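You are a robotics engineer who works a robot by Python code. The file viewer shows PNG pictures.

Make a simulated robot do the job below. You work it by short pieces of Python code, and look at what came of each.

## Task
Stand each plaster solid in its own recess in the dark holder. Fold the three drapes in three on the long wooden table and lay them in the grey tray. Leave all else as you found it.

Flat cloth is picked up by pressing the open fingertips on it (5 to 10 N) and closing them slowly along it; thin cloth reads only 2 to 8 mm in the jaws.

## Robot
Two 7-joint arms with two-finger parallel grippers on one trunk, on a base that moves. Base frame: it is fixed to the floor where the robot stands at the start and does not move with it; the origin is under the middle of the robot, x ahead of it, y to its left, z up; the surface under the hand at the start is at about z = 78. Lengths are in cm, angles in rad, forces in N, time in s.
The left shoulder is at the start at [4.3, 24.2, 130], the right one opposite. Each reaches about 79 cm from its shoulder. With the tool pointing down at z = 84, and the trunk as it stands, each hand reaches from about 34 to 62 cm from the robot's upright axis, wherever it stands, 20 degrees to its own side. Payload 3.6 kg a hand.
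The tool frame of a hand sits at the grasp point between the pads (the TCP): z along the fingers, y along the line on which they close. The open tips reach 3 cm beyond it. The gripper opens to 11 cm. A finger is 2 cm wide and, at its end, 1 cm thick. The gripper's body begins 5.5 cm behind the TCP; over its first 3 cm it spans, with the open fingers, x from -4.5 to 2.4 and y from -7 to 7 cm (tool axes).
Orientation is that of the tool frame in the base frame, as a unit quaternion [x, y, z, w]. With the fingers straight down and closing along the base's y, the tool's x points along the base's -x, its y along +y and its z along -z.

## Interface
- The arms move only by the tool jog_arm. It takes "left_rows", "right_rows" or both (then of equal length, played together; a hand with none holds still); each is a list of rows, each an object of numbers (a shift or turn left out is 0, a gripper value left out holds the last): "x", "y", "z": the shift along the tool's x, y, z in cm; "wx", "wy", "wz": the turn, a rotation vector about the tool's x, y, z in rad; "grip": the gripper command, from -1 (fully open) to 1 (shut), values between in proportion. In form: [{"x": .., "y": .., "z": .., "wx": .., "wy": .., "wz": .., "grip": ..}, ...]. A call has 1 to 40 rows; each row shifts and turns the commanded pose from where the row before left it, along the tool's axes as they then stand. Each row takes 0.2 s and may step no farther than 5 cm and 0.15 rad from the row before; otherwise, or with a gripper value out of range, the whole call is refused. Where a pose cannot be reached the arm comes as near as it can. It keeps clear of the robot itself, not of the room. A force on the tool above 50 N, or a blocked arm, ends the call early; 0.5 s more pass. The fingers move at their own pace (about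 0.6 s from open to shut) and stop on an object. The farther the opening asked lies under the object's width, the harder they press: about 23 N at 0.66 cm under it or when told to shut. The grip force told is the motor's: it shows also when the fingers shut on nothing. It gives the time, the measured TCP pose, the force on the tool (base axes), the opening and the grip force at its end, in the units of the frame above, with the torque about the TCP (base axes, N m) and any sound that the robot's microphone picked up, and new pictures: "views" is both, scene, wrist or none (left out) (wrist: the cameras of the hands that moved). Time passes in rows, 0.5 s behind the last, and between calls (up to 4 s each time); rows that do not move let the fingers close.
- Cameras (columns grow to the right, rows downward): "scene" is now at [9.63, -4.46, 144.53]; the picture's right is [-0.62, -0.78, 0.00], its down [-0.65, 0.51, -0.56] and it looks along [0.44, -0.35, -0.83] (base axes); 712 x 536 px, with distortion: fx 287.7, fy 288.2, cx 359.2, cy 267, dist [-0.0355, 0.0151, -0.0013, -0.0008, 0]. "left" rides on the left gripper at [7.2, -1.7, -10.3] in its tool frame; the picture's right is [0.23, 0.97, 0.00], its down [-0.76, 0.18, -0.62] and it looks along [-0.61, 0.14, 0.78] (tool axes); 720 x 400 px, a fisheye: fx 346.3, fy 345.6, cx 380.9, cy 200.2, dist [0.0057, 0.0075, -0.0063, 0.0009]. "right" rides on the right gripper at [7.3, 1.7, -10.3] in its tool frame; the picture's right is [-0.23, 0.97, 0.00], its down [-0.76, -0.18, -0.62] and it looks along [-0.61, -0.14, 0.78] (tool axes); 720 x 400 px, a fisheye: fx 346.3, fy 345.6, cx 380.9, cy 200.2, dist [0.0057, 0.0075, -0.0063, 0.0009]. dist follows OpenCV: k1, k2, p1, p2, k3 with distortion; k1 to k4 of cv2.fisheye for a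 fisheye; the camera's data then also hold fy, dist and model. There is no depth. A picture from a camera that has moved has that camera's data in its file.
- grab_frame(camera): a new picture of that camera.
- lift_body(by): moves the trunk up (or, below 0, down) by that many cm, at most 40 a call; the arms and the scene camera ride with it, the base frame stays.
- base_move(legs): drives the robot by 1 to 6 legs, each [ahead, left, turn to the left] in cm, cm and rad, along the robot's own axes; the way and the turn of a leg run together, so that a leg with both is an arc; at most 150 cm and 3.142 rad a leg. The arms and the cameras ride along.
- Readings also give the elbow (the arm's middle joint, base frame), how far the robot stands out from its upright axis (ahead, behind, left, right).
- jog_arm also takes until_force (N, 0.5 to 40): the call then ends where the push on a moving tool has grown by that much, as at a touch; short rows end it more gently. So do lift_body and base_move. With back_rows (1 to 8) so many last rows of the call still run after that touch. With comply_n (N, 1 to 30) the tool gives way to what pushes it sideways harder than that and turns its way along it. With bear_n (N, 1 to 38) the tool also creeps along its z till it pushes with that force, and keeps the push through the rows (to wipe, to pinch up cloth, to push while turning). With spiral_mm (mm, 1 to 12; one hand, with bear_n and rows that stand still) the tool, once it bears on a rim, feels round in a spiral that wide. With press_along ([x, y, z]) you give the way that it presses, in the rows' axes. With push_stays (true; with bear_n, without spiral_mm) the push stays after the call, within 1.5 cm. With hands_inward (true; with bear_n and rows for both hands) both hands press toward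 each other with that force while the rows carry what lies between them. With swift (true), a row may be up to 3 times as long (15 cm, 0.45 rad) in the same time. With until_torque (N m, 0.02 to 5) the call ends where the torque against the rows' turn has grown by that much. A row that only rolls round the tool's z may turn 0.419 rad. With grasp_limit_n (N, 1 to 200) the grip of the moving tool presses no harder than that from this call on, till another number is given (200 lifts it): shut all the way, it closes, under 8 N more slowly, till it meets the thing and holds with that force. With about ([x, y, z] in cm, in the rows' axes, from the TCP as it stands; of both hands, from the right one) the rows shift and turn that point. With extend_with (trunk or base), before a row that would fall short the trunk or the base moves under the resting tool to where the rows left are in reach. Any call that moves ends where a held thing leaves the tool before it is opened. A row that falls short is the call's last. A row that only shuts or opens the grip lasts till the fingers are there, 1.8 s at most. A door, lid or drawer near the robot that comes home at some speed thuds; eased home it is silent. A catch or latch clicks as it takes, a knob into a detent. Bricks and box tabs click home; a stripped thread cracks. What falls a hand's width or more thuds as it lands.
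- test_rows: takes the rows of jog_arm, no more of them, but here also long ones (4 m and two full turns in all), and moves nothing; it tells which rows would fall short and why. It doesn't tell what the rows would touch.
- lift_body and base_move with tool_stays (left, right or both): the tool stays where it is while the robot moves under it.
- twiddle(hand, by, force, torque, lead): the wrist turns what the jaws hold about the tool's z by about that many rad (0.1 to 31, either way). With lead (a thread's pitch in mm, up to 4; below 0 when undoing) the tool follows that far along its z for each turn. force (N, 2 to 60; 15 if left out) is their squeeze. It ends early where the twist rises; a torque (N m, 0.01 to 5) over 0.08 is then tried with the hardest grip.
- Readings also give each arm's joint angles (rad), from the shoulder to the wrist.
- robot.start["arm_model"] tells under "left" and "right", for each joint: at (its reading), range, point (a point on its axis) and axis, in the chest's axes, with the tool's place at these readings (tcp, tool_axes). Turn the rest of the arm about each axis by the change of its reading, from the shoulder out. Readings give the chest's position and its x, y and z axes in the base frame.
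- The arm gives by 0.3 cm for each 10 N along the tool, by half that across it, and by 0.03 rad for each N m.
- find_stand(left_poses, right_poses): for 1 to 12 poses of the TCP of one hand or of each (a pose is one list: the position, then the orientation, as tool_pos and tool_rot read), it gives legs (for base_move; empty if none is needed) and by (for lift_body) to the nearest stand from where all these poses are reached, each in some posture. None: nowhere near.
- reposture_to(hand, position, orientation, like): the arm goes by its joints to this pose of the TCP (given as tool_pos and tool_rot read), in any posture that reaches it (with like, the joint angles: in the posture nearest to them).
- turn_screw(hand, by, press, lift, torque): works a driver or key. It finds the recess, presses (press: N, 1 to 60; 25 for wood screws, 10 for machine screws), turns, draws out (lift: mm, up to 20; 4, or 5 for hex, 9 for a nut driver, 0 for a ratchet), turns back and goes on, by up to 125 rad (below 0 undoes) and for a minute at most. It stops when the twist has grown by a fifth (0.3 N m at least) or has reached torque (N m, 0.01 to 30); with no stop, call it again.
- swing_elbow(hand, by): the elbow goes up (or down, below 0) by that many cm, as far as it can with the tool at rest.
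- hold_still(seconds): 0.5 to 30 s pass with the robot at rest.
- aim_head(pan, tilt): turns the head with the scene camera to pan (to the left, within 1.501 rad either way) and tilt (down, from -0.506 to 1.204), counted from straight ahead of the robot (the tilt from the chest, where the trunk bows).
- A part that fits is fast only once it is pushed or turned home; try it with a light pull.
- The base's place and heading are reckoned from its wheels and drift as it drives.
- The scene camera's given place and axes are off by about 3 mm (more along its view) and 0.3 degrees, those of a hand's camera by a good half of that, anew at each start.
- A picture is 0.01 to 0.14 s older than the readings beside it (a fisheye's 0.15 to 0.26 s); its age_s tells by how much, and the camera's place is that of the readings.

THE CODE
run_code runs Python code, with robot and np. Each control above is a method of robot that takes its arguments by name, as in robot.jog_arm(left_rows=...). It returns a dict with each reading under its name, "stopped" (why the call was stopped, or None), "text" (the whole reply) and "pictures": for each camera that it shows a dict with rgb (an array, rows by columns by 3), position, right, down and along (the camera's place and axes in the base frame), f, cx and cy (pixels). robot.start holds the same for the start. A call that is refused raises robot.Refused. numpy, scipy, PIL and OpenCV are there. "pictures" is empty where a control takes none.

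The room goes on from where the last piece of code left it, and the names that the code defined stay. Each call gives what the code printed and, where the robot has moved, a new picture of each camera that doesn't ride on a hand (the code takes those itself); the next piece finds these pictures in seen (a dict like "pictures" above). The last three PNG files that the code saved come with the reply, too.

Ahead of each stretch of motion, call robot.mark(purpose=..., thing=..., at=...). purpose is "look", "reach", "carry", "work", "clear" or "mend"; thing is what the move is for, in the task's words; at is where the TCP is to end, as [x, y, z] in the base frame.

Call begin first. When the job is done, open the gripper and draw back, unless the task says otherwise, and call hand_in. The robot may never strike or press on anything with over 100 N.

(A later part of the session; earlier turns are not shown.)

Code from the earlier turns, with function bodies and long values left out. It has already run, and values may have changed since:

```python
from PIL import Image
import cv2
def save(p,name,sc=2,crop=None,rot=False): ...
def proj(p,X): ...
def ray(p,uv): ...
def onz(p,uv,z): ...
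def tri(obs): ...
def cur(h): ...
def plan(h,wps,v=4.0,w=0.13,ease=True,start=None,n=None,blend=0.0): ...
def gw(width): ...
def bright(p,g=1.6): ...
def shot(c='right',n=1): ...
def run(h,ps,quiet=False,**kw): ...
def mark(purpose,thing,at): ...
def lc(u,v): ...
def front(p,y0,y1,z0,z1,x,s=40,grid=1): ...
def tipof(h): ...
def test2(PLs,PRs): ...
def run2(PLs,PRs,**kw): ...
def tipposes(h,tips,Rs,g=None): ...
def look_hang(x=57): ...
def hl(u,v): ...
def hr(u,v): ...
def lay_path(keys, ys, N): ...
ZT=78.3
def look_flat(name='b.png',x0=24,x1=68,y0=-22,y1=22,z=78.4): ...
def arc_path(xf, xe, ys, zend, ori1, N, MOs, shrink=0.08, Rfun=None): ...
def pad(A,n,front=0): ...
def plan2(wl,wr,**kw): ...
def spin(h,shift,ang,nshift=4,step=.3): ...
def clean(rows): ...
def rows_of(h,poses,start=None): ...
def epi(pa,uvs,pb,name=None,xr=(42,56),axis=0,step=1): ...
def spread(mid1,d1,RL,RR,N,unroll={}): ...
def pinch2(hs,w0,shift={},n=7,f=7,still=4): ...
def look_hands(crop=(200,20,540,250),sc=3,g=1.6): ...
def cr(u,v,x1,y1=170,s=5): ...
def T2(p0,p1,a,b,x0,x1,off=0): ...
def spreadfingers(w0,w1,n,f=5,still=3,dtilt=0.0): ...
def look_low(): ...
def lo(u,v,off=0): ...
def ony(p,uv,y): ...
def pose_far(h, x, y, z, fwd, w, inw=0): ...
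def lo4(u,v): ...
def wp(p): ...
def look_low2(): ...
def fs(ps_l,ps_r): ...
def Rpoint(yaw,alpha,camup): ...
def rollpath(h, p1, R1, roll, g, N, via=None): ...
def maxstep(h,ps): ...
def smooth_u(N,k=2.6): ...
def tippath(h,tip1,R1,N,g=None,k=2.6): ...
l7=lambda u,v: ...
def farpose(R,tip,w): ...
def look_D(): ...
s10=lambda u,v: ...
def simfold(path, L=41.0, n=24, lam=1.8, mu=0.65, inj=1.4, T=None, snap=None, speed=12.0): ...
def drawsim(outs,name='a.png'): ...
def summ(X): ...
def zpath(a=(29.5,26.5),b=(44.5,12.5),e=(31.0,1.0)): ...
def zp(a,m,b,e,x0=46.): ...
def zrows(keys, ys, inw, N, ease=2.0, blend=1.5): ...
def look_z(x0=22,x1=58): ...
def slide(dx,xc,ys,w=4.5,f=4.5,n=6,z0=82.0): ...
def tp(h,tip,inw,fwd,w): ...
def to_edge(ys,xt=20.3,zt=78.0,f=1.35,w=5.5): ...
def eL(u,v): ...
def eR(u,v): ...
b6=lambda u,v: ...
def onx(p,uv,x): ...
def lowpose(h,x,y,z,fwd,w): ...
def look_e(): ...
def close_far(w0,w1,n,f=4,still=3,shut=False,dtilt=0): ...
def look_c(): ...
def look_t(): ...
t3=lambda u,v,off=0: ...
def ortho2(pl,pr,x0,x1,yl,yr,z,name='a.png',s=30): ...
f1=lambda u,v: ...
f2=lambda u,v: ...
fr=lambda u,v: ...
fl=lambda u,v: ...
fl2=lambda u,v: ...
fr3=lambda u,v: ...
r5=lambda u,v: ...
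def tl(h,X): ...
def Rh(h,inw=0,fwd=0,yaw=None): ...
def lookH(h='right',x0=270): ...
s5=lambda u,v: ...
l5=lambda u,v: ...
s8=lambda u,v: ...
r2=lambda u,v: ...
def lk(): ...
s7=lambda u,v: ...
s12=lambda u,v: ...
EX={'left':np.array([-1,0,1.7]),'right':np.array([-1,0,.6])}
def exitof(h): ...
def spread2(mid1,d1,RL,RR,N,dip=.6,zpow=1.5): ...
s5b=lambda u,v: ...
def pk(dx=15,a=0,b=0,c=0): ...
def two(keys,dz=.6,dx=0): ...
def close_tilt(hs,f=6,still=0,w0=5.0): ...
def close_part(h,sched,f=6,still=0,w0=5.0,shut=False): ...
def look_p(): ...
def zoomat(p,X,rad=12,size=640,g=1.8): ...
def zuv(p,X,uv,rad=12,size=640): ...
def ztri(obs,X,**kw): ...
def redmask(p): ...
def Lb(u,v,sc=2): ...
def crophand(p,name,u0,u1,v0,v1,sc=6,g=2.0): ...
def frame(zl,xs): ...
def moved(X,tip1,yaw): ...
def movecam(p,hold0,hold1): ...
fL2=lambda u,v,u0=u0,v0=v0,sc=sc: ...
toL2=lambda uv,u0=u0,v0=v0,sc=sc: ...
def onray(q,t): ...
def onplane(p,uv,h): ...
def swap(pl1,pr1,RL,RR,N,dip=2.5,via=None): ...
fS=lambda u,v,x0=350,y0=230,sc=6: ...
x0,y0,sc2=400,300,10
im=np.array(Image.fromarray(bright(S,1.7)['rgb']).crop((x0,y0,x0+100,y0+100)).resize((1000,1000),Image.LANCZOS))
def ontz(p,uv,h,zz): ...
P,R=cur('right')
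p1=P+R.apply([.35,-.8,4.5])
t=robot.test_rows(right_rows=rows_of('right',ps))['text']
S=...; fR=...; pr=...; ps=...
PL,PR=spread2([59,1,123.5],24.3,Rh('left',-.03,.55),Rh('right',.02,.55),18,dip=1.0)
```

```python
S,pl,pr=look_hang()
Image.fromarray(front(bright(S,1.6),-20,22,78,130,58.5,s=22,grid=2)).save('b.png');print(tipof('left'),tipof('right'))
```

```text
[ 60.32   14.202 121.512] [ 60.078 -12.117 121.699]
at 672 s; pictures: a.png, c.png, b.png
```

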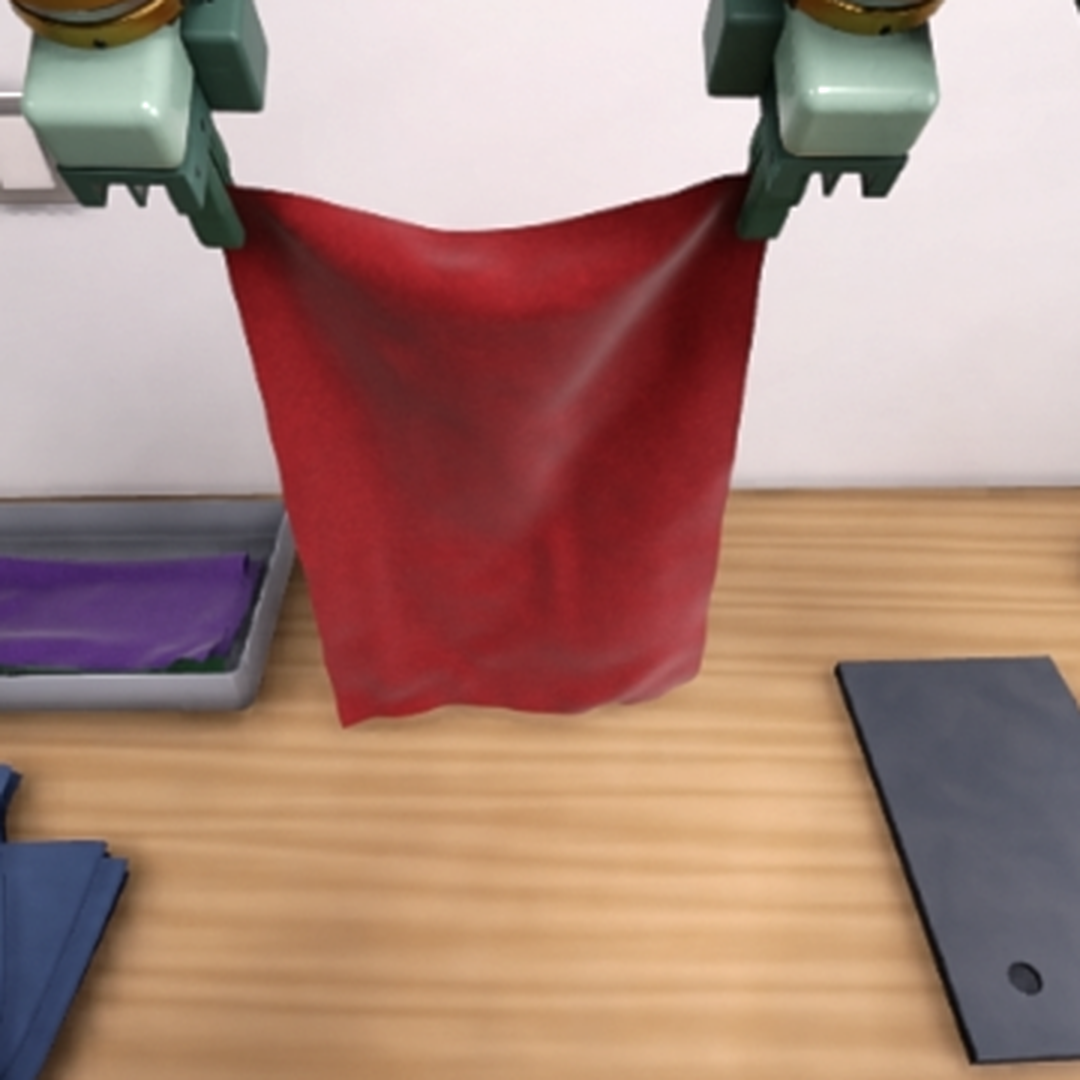

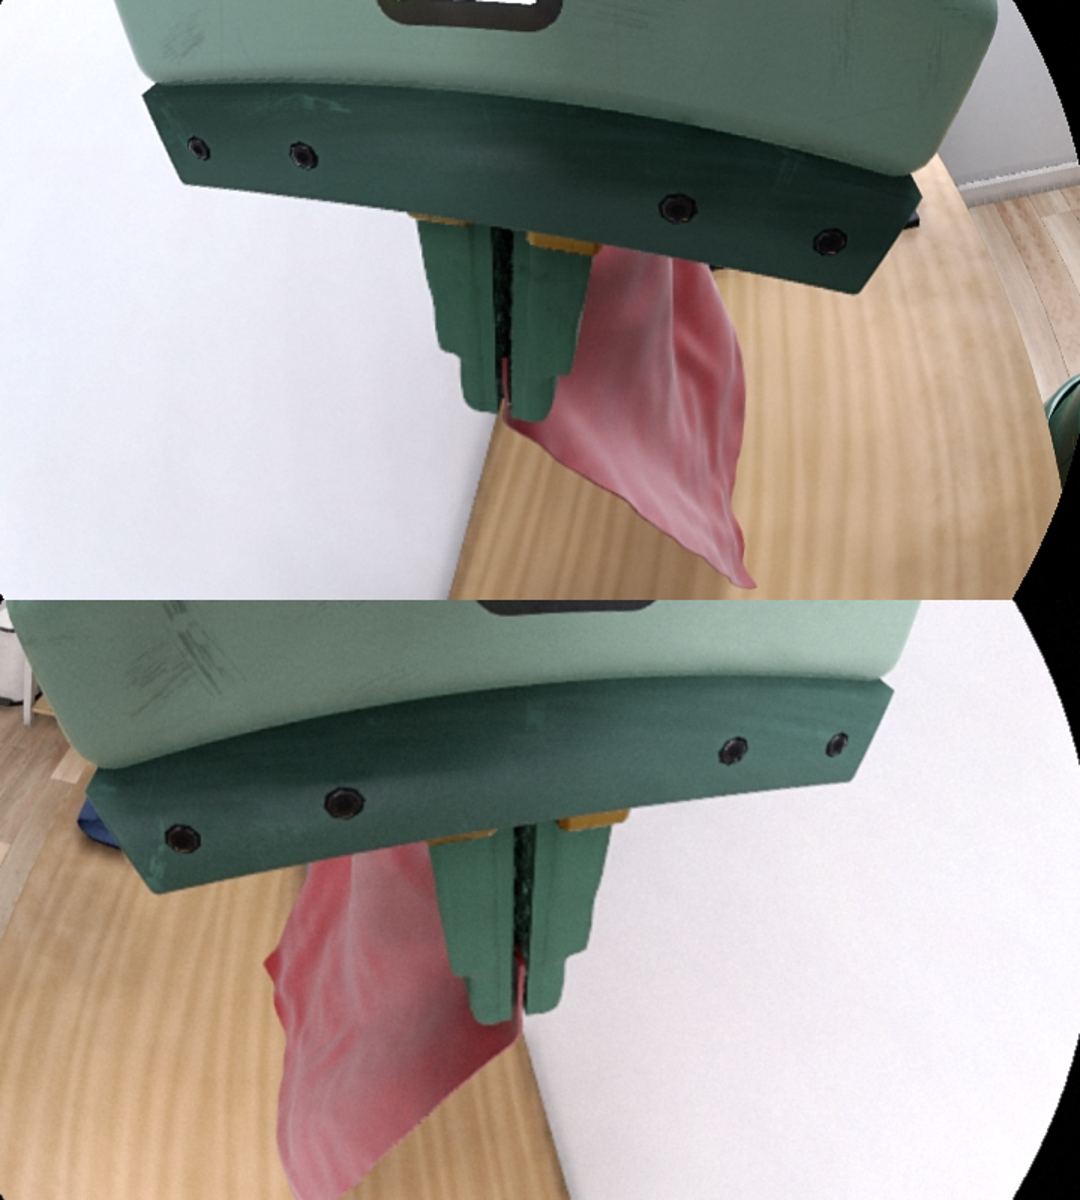

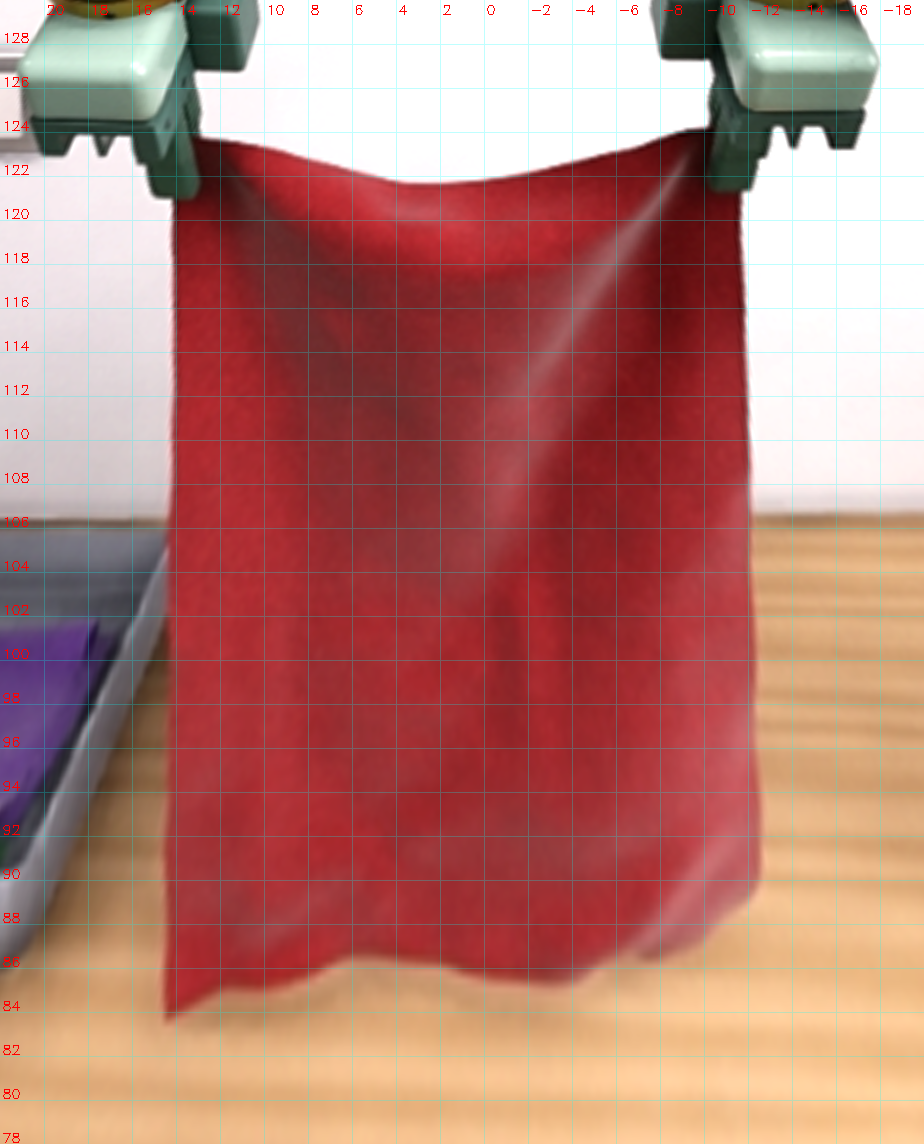

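```python
S=shot('scene',6);pl=shot('left',4);pr=shot('right',4)
save(bright(S,1.7),'a.png',7,crop=(280,250,430,320))
Image.fromarray(np.vstack([bright(pl,1.6)['rgb'][::-1,::-1][140:400,300:560],bright(pr,1.6)['rgb'][::-1,::-1][140:400,130:390]])).resize((780,1560),Image.LANCZOS).save('c.png')
```

```text
at 673 s; pictures: a.png, c.png
```

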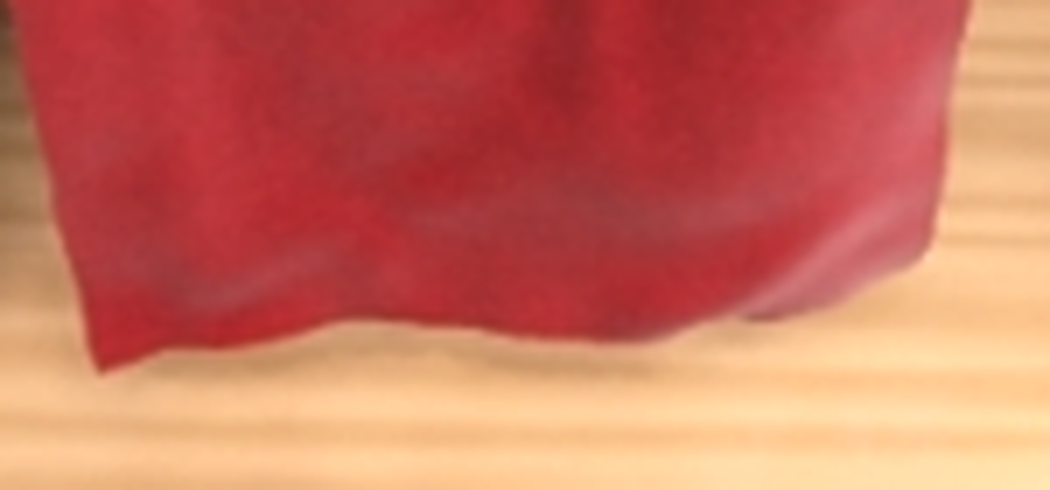

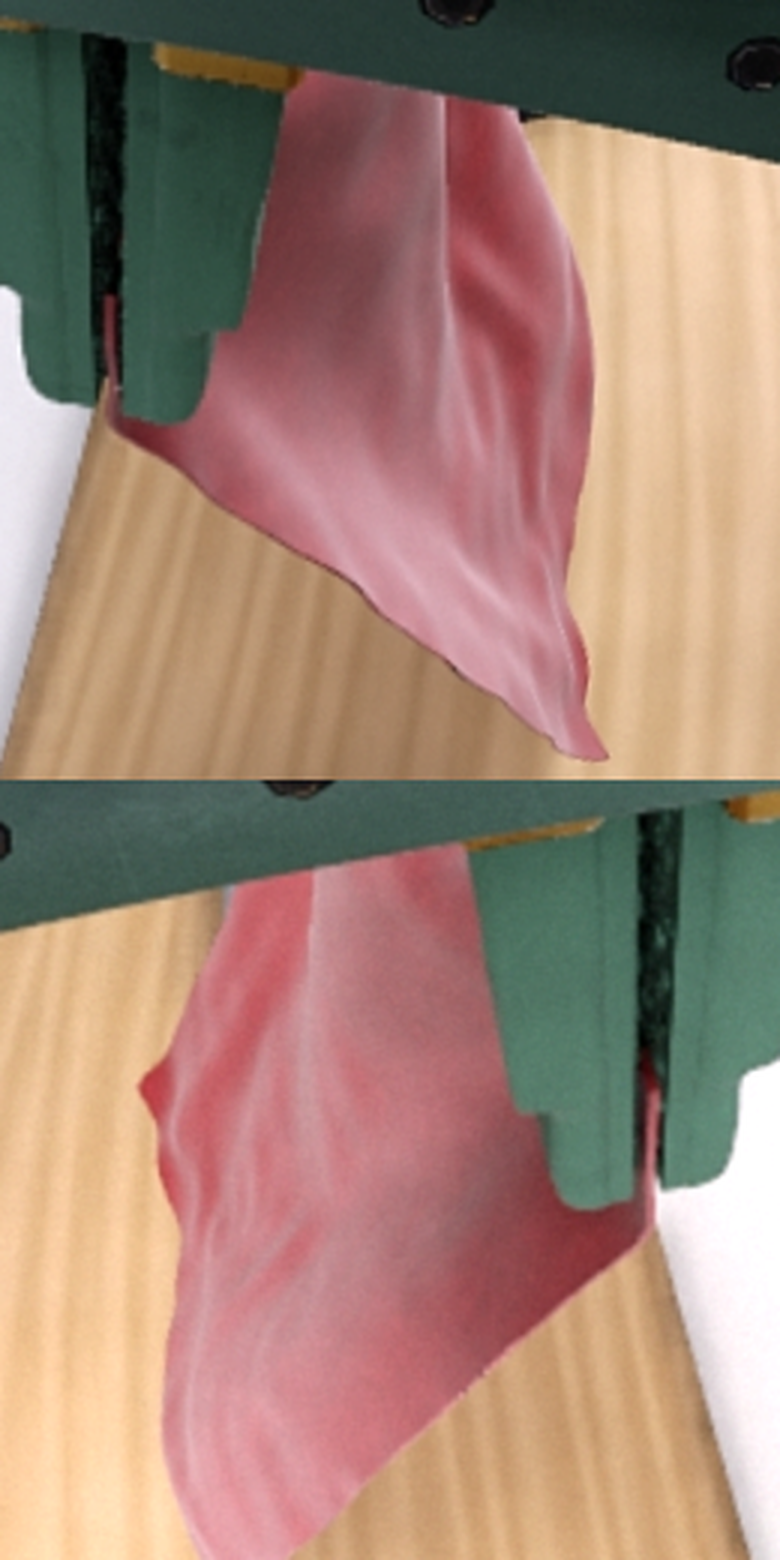

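```python
fS=lambda u,v:(280+(u+.5)/7-.5,250+(v+.5)/7-.5)
fl=lambda u,v:(719-(300+(u+.5)/3-.5),399-(140+(v+.5)/3-.5))
fr=lambda u,v:(719-(130+(u+.5)/3-.5),399-(140+(v-780+.5)/3-.5))
print(tri([(S,fS(102,372)),(pl,fl(607,757)),(pr,fr(140,1087))]))
print(tri([(pl,fl(607,757)),(pr,fr(140,1087))]))
for q in((585,670),(570,560),(593,370),(560,210),(520,115)):
    print(q,[onz(pl,fl(*q),z)[0].round(1) for z in(83,85)])
for q in((230,350),(380,320),(620,343),(760,320),(928,250)):
    print(q,[onz(S,fS(*q),z)[0].round(1) for z in(83,84,85)])
```

```text
(array([58.559, 14.308, 83.148]), [array([0.9, 0.6]), array([ 0.8, -0.2]), array([-0.1,  1.3])])
(array([58.547, 14.246, 82.863]), [array([ 0.4, -0. ]), array([0.3, 0. ])])
(585, 670) [array([59.8, 10.1, 83. ]), array([59.5, 10.6, 85. ])]
(570, 560) [array([60.9,  4.6, 83. ]), array([60.5,  5.3, 85. ])]
(593, 370) [array([59.8, -5.8, 83. ]), array([59.5, -4.7, 85. ])]
(560, 210) [array([ 61.4, -16.6,  83. ]), array([ 61.1, -15.1,  85. ])]
(520, 115) [array([ 63.8, -24.7,  83. ]), array([ 63.3, -22.9,  85. ])]
(230, 350) [array([59.8, 10.3, 83. ]), array([59. , 10.1, 84. ]), array([58.2,  9.9, 85. ])]
(380, 320) [array([61. ,  5.3, 83. ]), array([60.2,  5.2, 84. ]), array([59.4,  5.1, 85. ])]
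(620, 343) [array([60., -3., 83.]), array([59.2, -3. , 84. ]), array([58.4, -2.9, 85. ])]
(760, 320) [array([60.9, -7.9, 83. ]), array([60.1, -7.8, 84. ]), array([59.3, -7.6, 85. ])]
(928, 250) [array([ 64.1, -14.2,  83. ]), array([ 63.2, -13.9,  84. ]), array([ 62.4, -13.7,  85. ])]
at 673 s; pictures: none, as the robot has not moved
```

```python
YS={'left':14.35,'right':-12.25};INW={'left':-.03,'right':.02}
PL,PR=zrows(two([(60.3,41.1,.52),(59.5,38.6,.45),(50,36.2,.4),(42.8,30.0,.35)],dz=0),YS,INW,17)
print(maxstep('left',PL),maxstep('right',PR))
if test2(PL,PR):
    mark('work','red drape',PR[-1][0])
    run2(PL,PR)
    S,pl,pr=look_z(34,70)
```

```text
(np.float64(0.06220798122118496), np.float64(1.4800738955734685)) (np.float64(0.03399018859601258), np.float64(1.492279982850927))
17 rows: every row is in reach
t 676.4 stop None left pos [41.73, 14.11, 111.18] rot [0.6909, 0.7014, 0.1327, 0.1146] F [-0.25, -0.44, -0.6] T [0.07, -0.04, 0.01] w 0.23 gf 3.9 q [1.716, 0.721, -1.323, 2.342, 2.22, -2.243, 0.826] elb [34.55, 41.99, 123.38] chest [7.02, -0.44, 122.26]
t 676.4 stop None right pos [41.72, -12.26, 111.13] rot [-0.6977, 0.6953, -0.1149, 0.1288] F [-0.47, -0.26, -0.6] T [0.03, -0.09, 0.01] w 0.23 gf 2.9 q [1.642, 0.62, -1.255, 2.304, 2.213, -2.29, 0.866] elb [35.77, -40.63, 121.69] chest [7.02, -0.44, 122.26]
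  >> left joints allow a turn about the tool's z of: [4.189, -2.443]
  >> right joints allow a turn about the tool's z of: [2.443, -4.189]
at 677 s; pictures: scene, b.png, a.png, c.png
```

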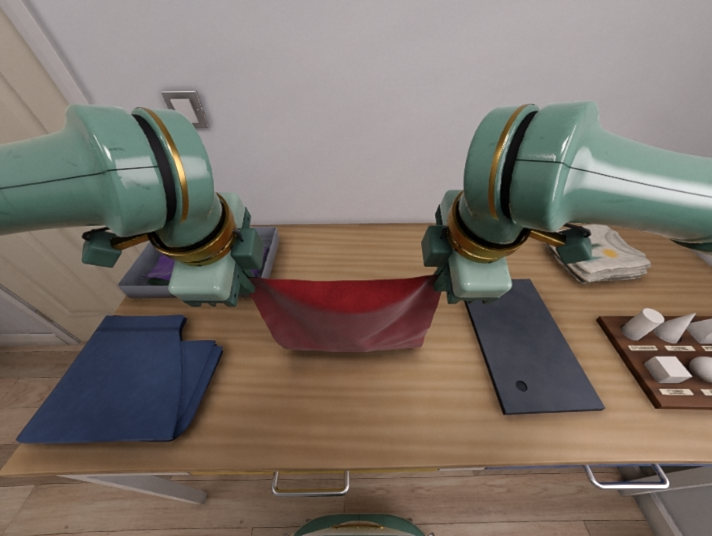

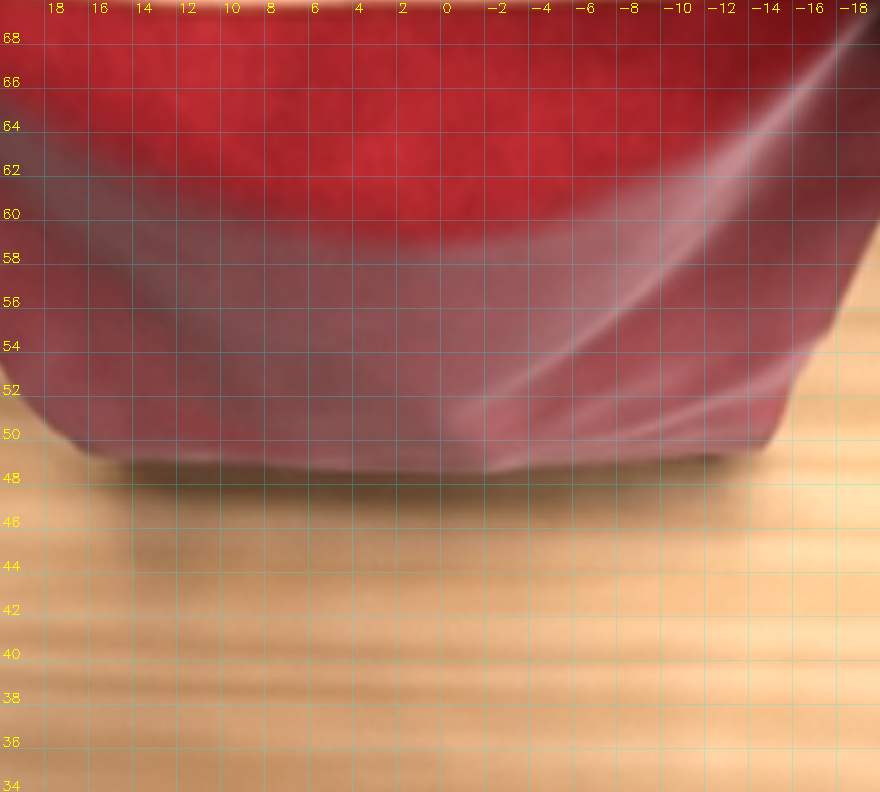

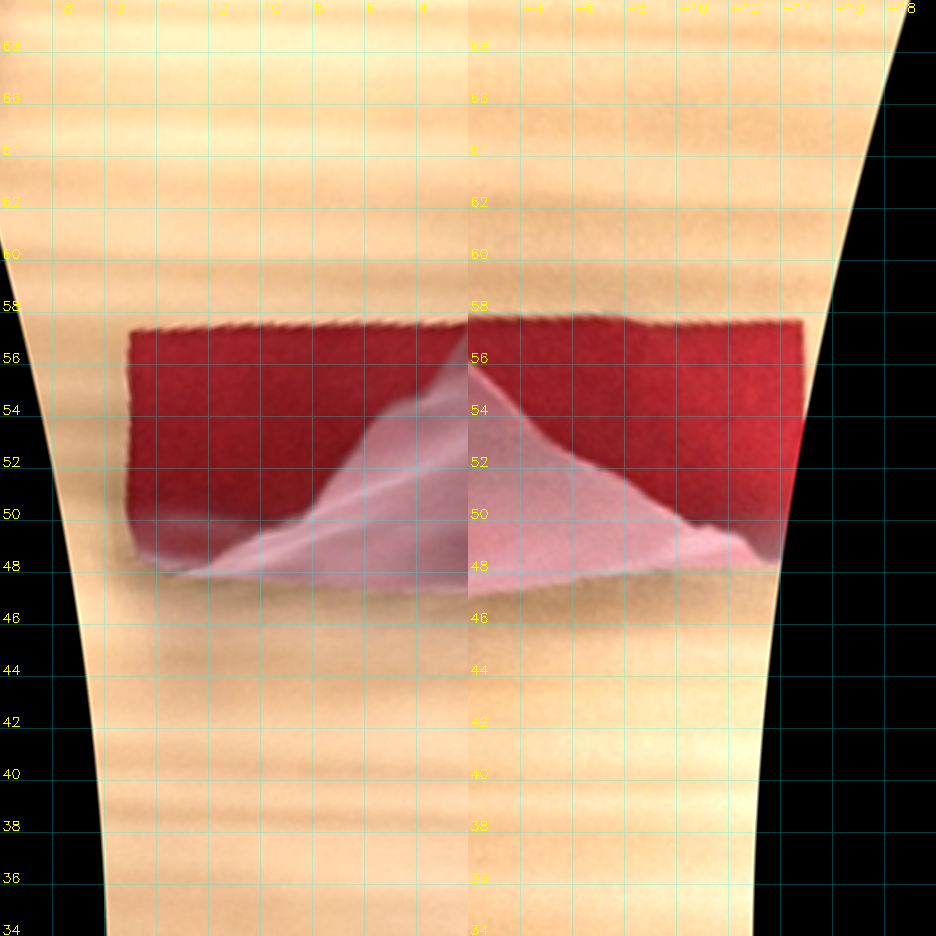

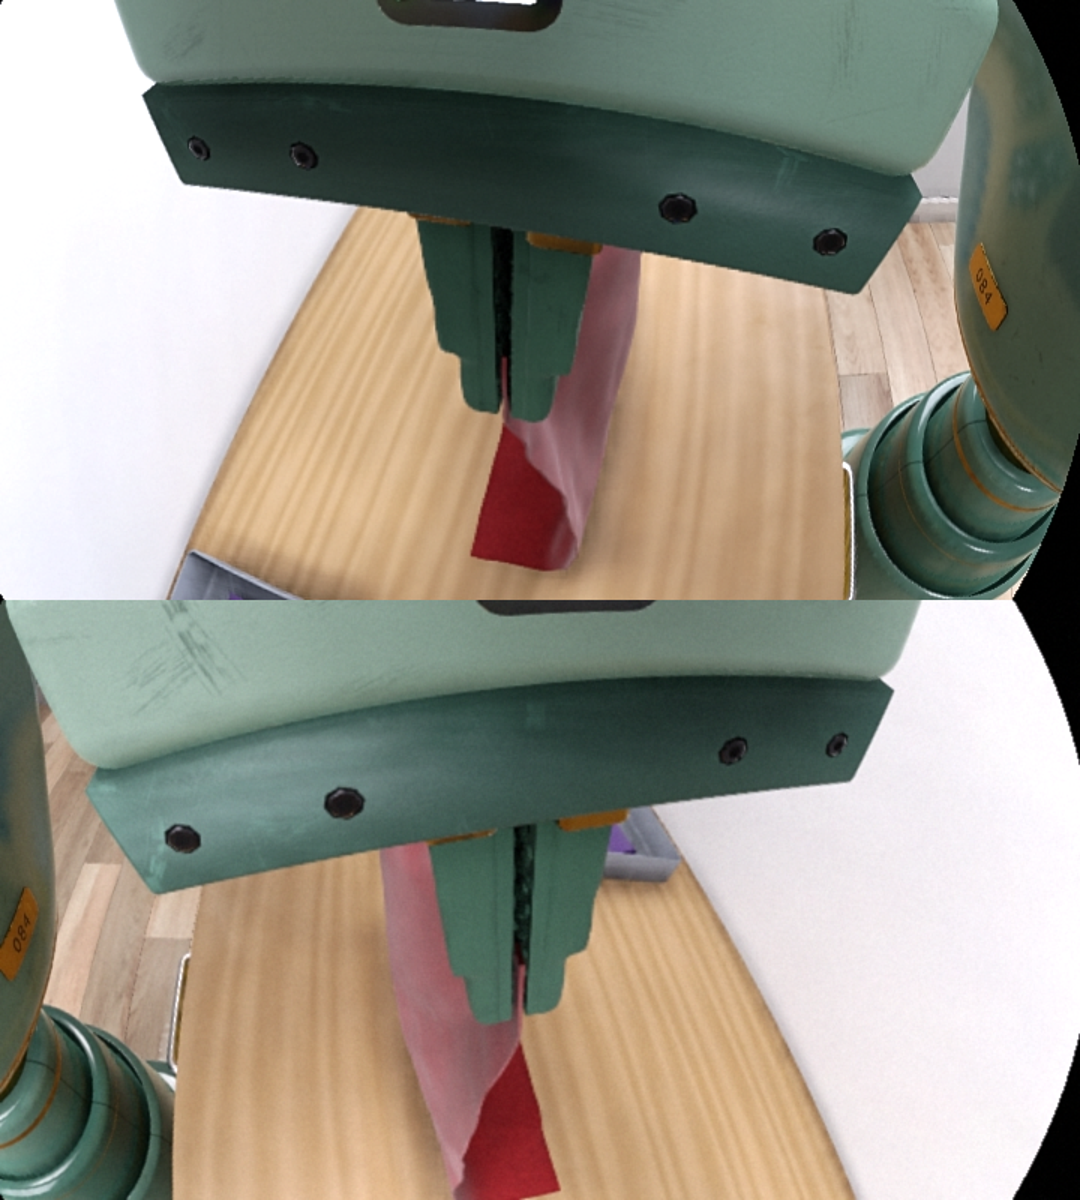

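```python
YS={'left':14.25,'right':-13.05}
PL,PR=zrows(two([(51.7,21.9,.25),(59.6,12.8,.2)],dz=0),YS,INW,13)
if test2(PL,PR):
    mark('work','red drape',PR[-1][0])
    run2(PL,PR)
    S,pl,pr=look_z(34,70)
```

```text
13 rows: every row is in reach
t 680.3 stop None left pos [58.93, 14.0, 93.94] rot [0.7039, 0.7033, 0.0791, 0.06] F [-0.33, -0.55, -0.4] T [0.09, -0.05, 0.01] w 0.23 gf 4.0 q [1.22, 0.456, -1.161, 1.492, 1.607, -1.97, -0.017] elb [35.8, 34.89, 109.8] chest [7.06, -0.48, 122.17]
t 680.3 stop None right pos [59.06, -13.18, 94.1] rot [-0.7041, 0.7027, -0.065, 0.0794] F [-0.41, 0.05, -0.2] T [-0.01, -0.06, -0.01] w 0.23 gf 3.0 q [1.138, 0.37, -1.019, 1.466, 1.548, -2.037, -0.038] elb [35.09, -33.79, 107.61] chest [7.06, -0.48, 122.17]
  >> left joints allow a turn about the tool's z of: [2.967, -2.967]
  >> right joints allow a turn about the tool's z of: [2.967, -2.967]
at 680 s; pictures: scene, b.png, a.png, c.png
```

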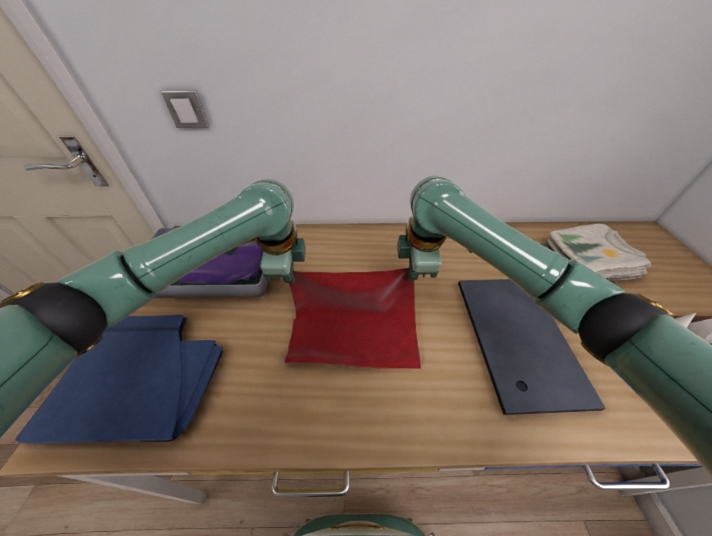

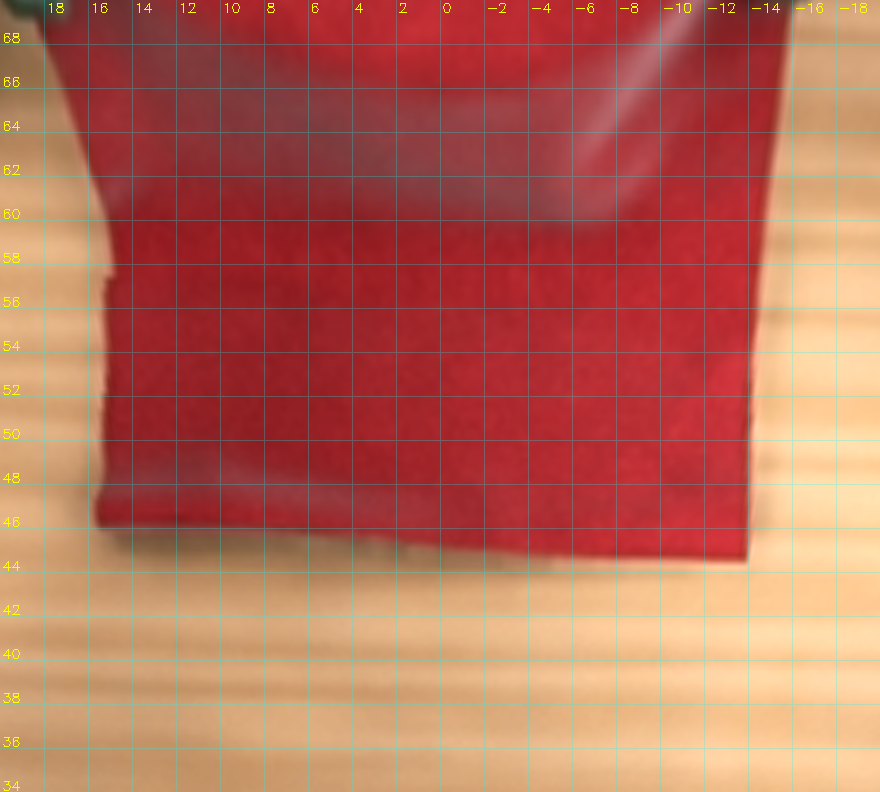

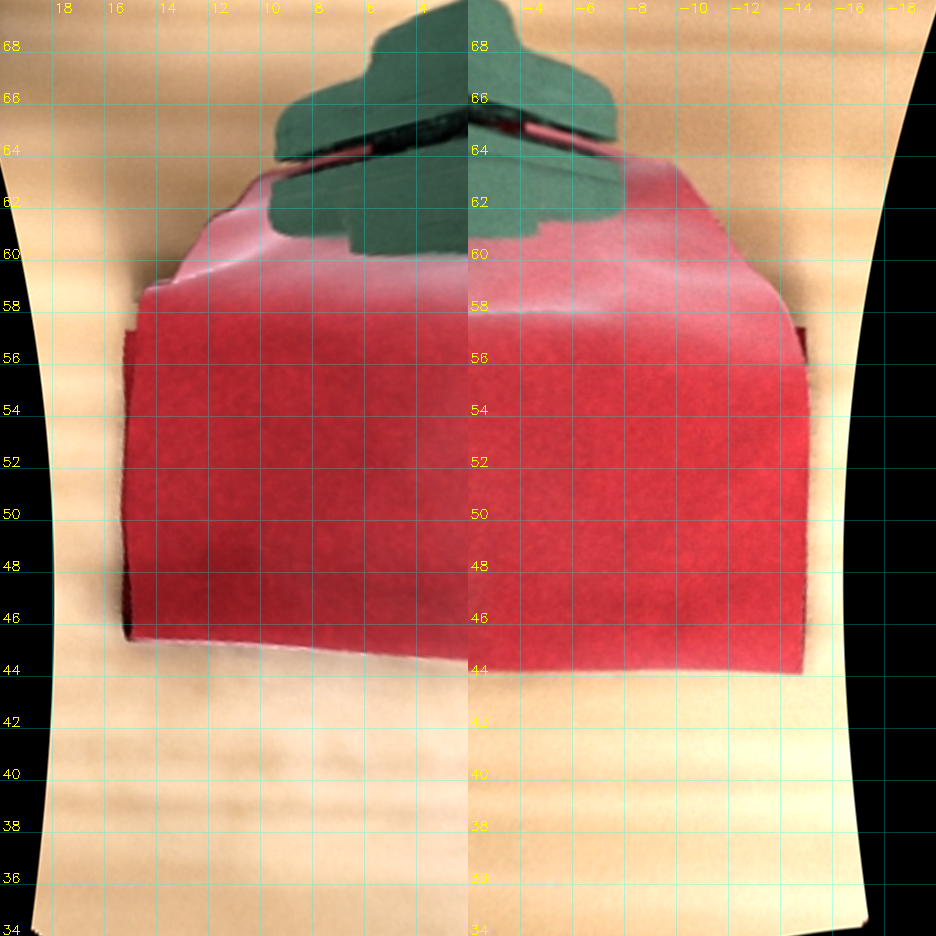

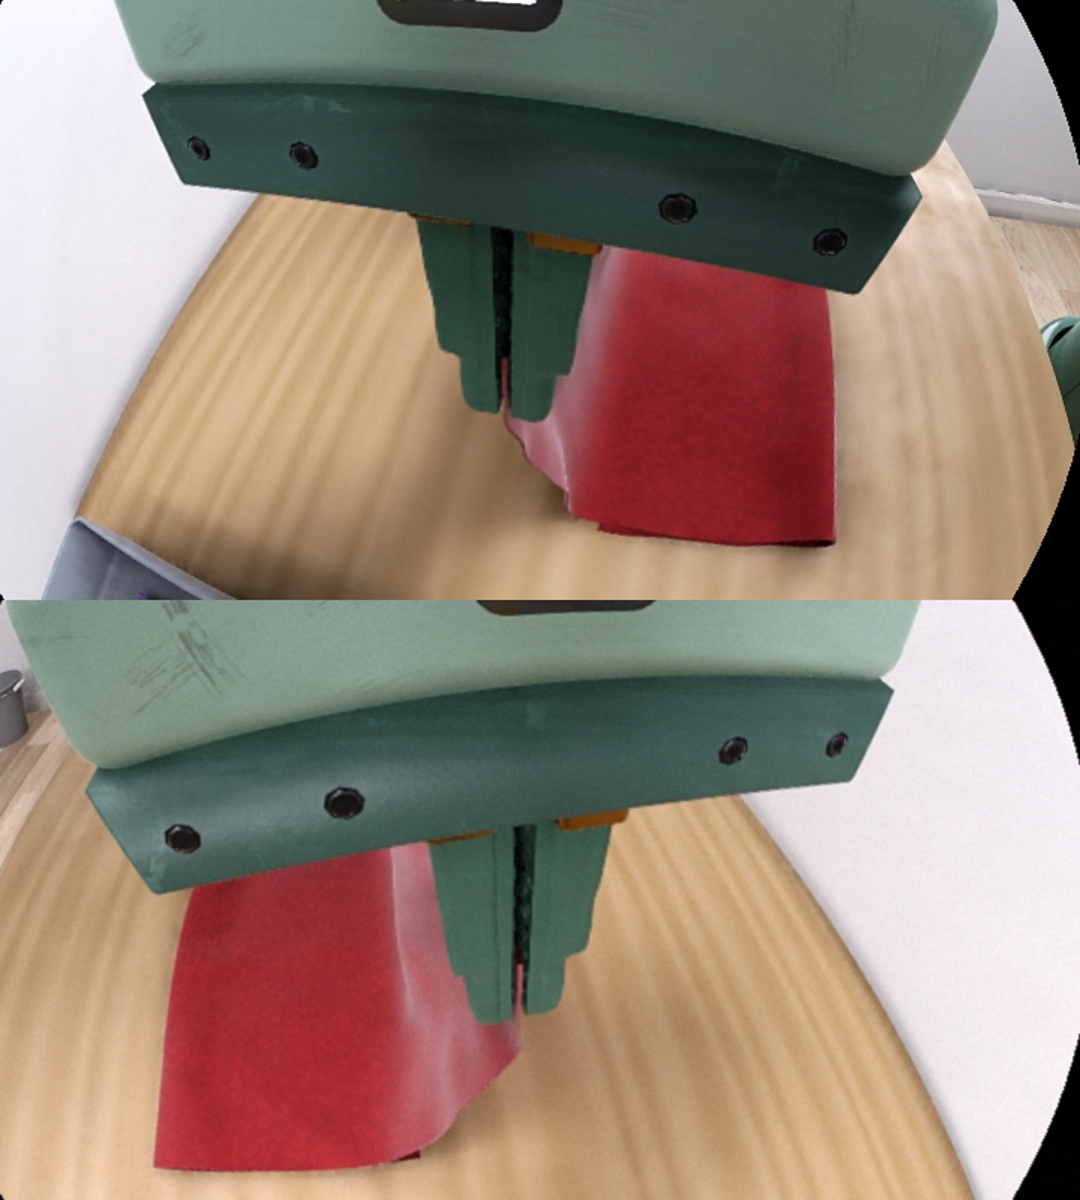

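```python
K={'left':[(51.8,5.7,.35),(48.6,2.6,.5),(47.6,1.7,.55)],'right':[(51.0,5.7,.35),(47.7,2.6,.5),(46.7,1.7,.55)]}
YS={'left':14.2,'right':-13.15}
PL,PR=zrows(K,YS,INW,12)
if test2(PL,PR):
    mark('work','red drape',PR[-1][0])
    run2(PL,PR)
    S,pl,pr=look_z(34,70);print(tipof('left'),tipof('right'))
```

```text
12 rows: every row is in reach
t 683.3 stop None left pos [46.05, 14.16, 82.58] rot [0.677, 0.6844, 0.2021, 0.1802] F [-0.33, -0.55, -0.3] T [0.08, -0.04, 0.04] w 0.23 gf 4.2 q [0.777, 0.66, -1.33, 2.014, 0.777, -1.719, 0.293] elb [25.97, 40.47, 101.59] chest [7.03, -0.45, 122.24]
t 683.3 stop None right pos [45.07, -13.1, 82.6] rot [-0.6825, 0.6791, -0.1835, 0.1983] F [-0.67, -0.29, -0.3] T [0.02, -0.1, 0.01] w 0.23 gf 2.8 q [0.651, 0.597, -1.203, 2.025, 0.73, -1.724, 0.194] elb [23.5, -40.02, 99.01] chest [7.03, -0.45, 122.24]
  >> left joints allow a turn about the tool's z of: [4.014, -3.665]
  >> right joints allow a turn about the tool's z of: [2.967, -4.014]
[47.611 14.258 80.02 ] [ 46.629 -13.036  80.038]
at 683 s; pictures: scene, b.png, a.png, c.png
```

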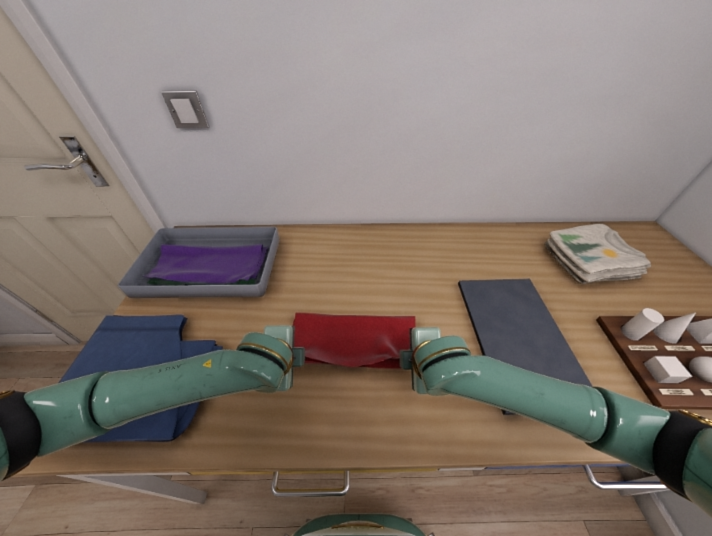

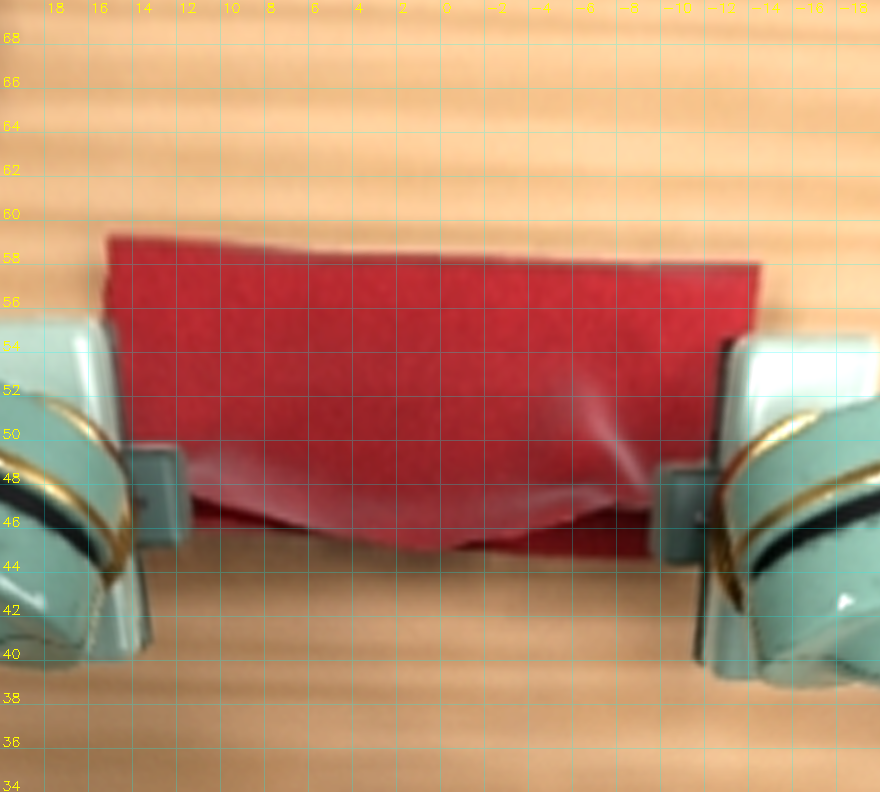

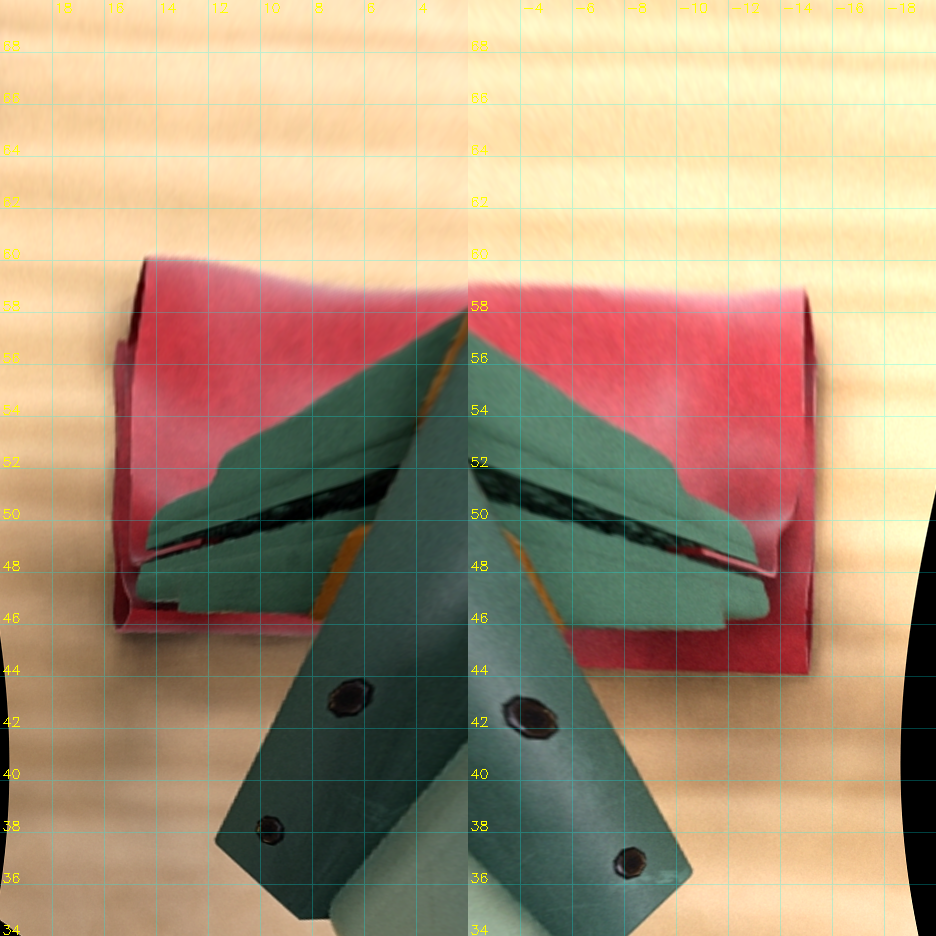

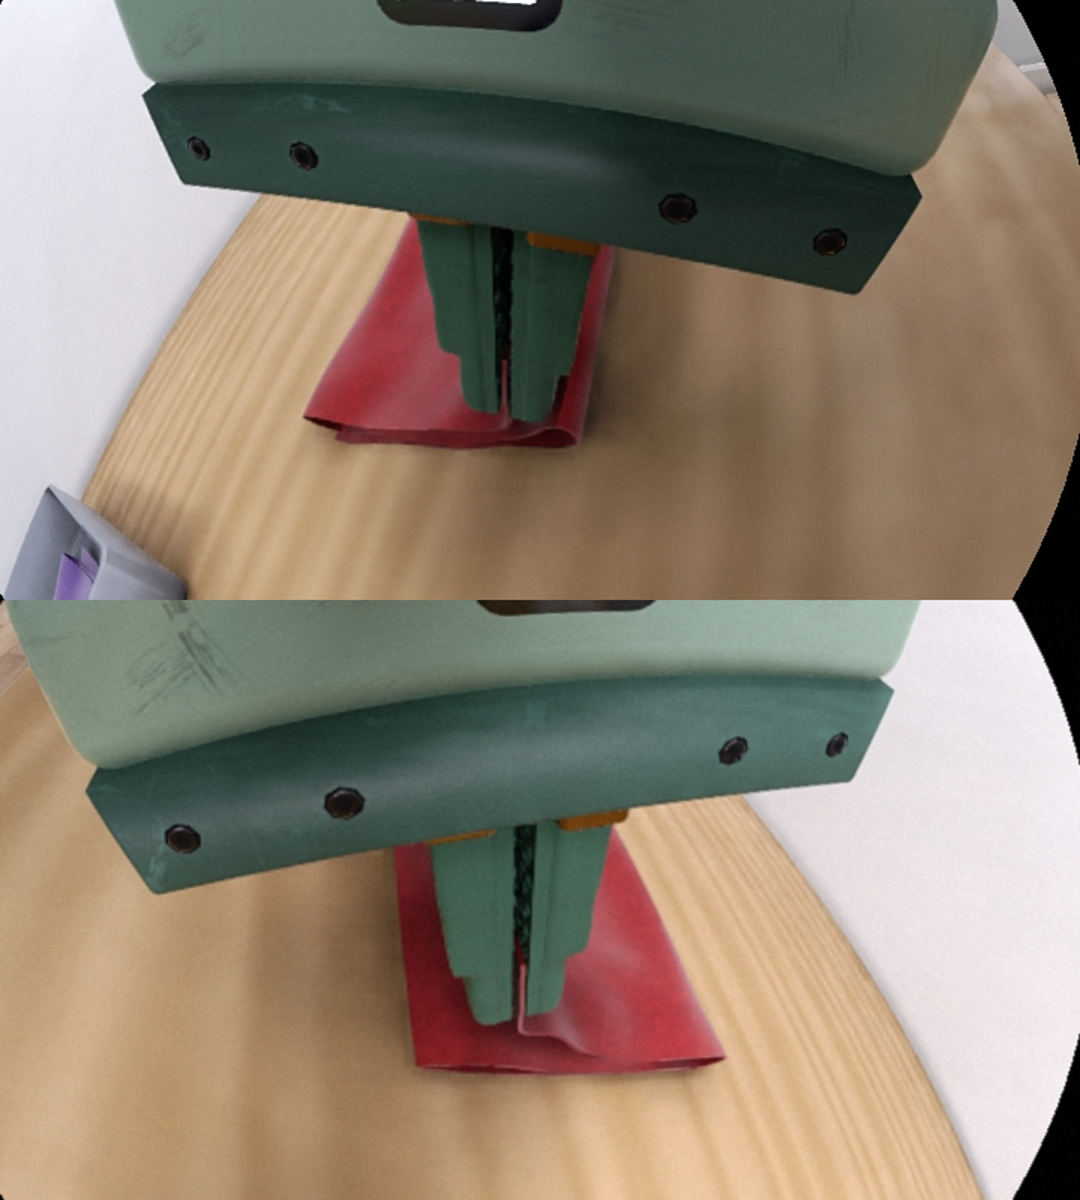

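```python
PIN={'left':(49.0,12.5),'right':(47.55,-12.0)}
out={}
for h in('left','right'):
    t0=tipof(h);q=[]
    for w,fw,z,u in((1.2,.50,2.05,0),(2.4,.42,2.65,0),(3.5,.32,3.2,.1),(4.4,.22,3.7,.35),(5.0,.13,4.1,.7),(5.0,.066,4.4,1)):
        q.append(pose_far(h,t0[0]+.1+(PIN[h][0]-t0[0]-.1)*u,t0[1]+(PIN[h][1]-t0[1])*u,ZT+z,fw,w,INW[h]*(1-u)))
    out[h]=q
print(maxstep('left',out['left']),maxstep('right',out['right']))
if test2(out['left'],out['right']):
    mark('clear','red drape',out['right'][-1][0])
    run2(out['left'],out['right'])
    S,pl,pr=look_z(34,70)
```

```text
(np.float64(0.10028062184261582), np.float64(0.9236556569746389)) (np.float64(0.100124817918361), np.float64(0.7481659676249708))
6 rows: every row is in reach
t 685.0 stop None left pos [46.32, 12.51, 85.51] rot [0.7068, 0.7066, 0.0217, 0.0247] F [-0.05, -0.41, -0.8] T [0.07, -0.0, 0.01] w 5.02 gf 0.0 q [0.97, 0.56, -1.23, 1.819, 1.555, -1.955, 0.206] elb [30.88, 37.76, 104.4] chest [7.03, -0.46, 122.24]
t 685.0 stop None right pos [44.87, -12.04, 85.57] rot [-0.7056, 0.7078, -0.0256, 0.0227] F [0.03, -0.2, 0.1] T [0.02, -0.01, -0.01] w 5.02 gf 0.1 q [0.853, 0.48, -1.112, 1.848, 1.538, -2.124, 0.274] elb [29.04, -36.89, 101.49] chest [7.03, -0.46, 122.24]
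  >> left joints allow a turn about the tool's z of: [3.142, -2.793]
  >> right joints allow a turn about the tool's z of: [2.618, -3.142]
at 685 s; pictures: scene, b.png, a.png, c.png
```

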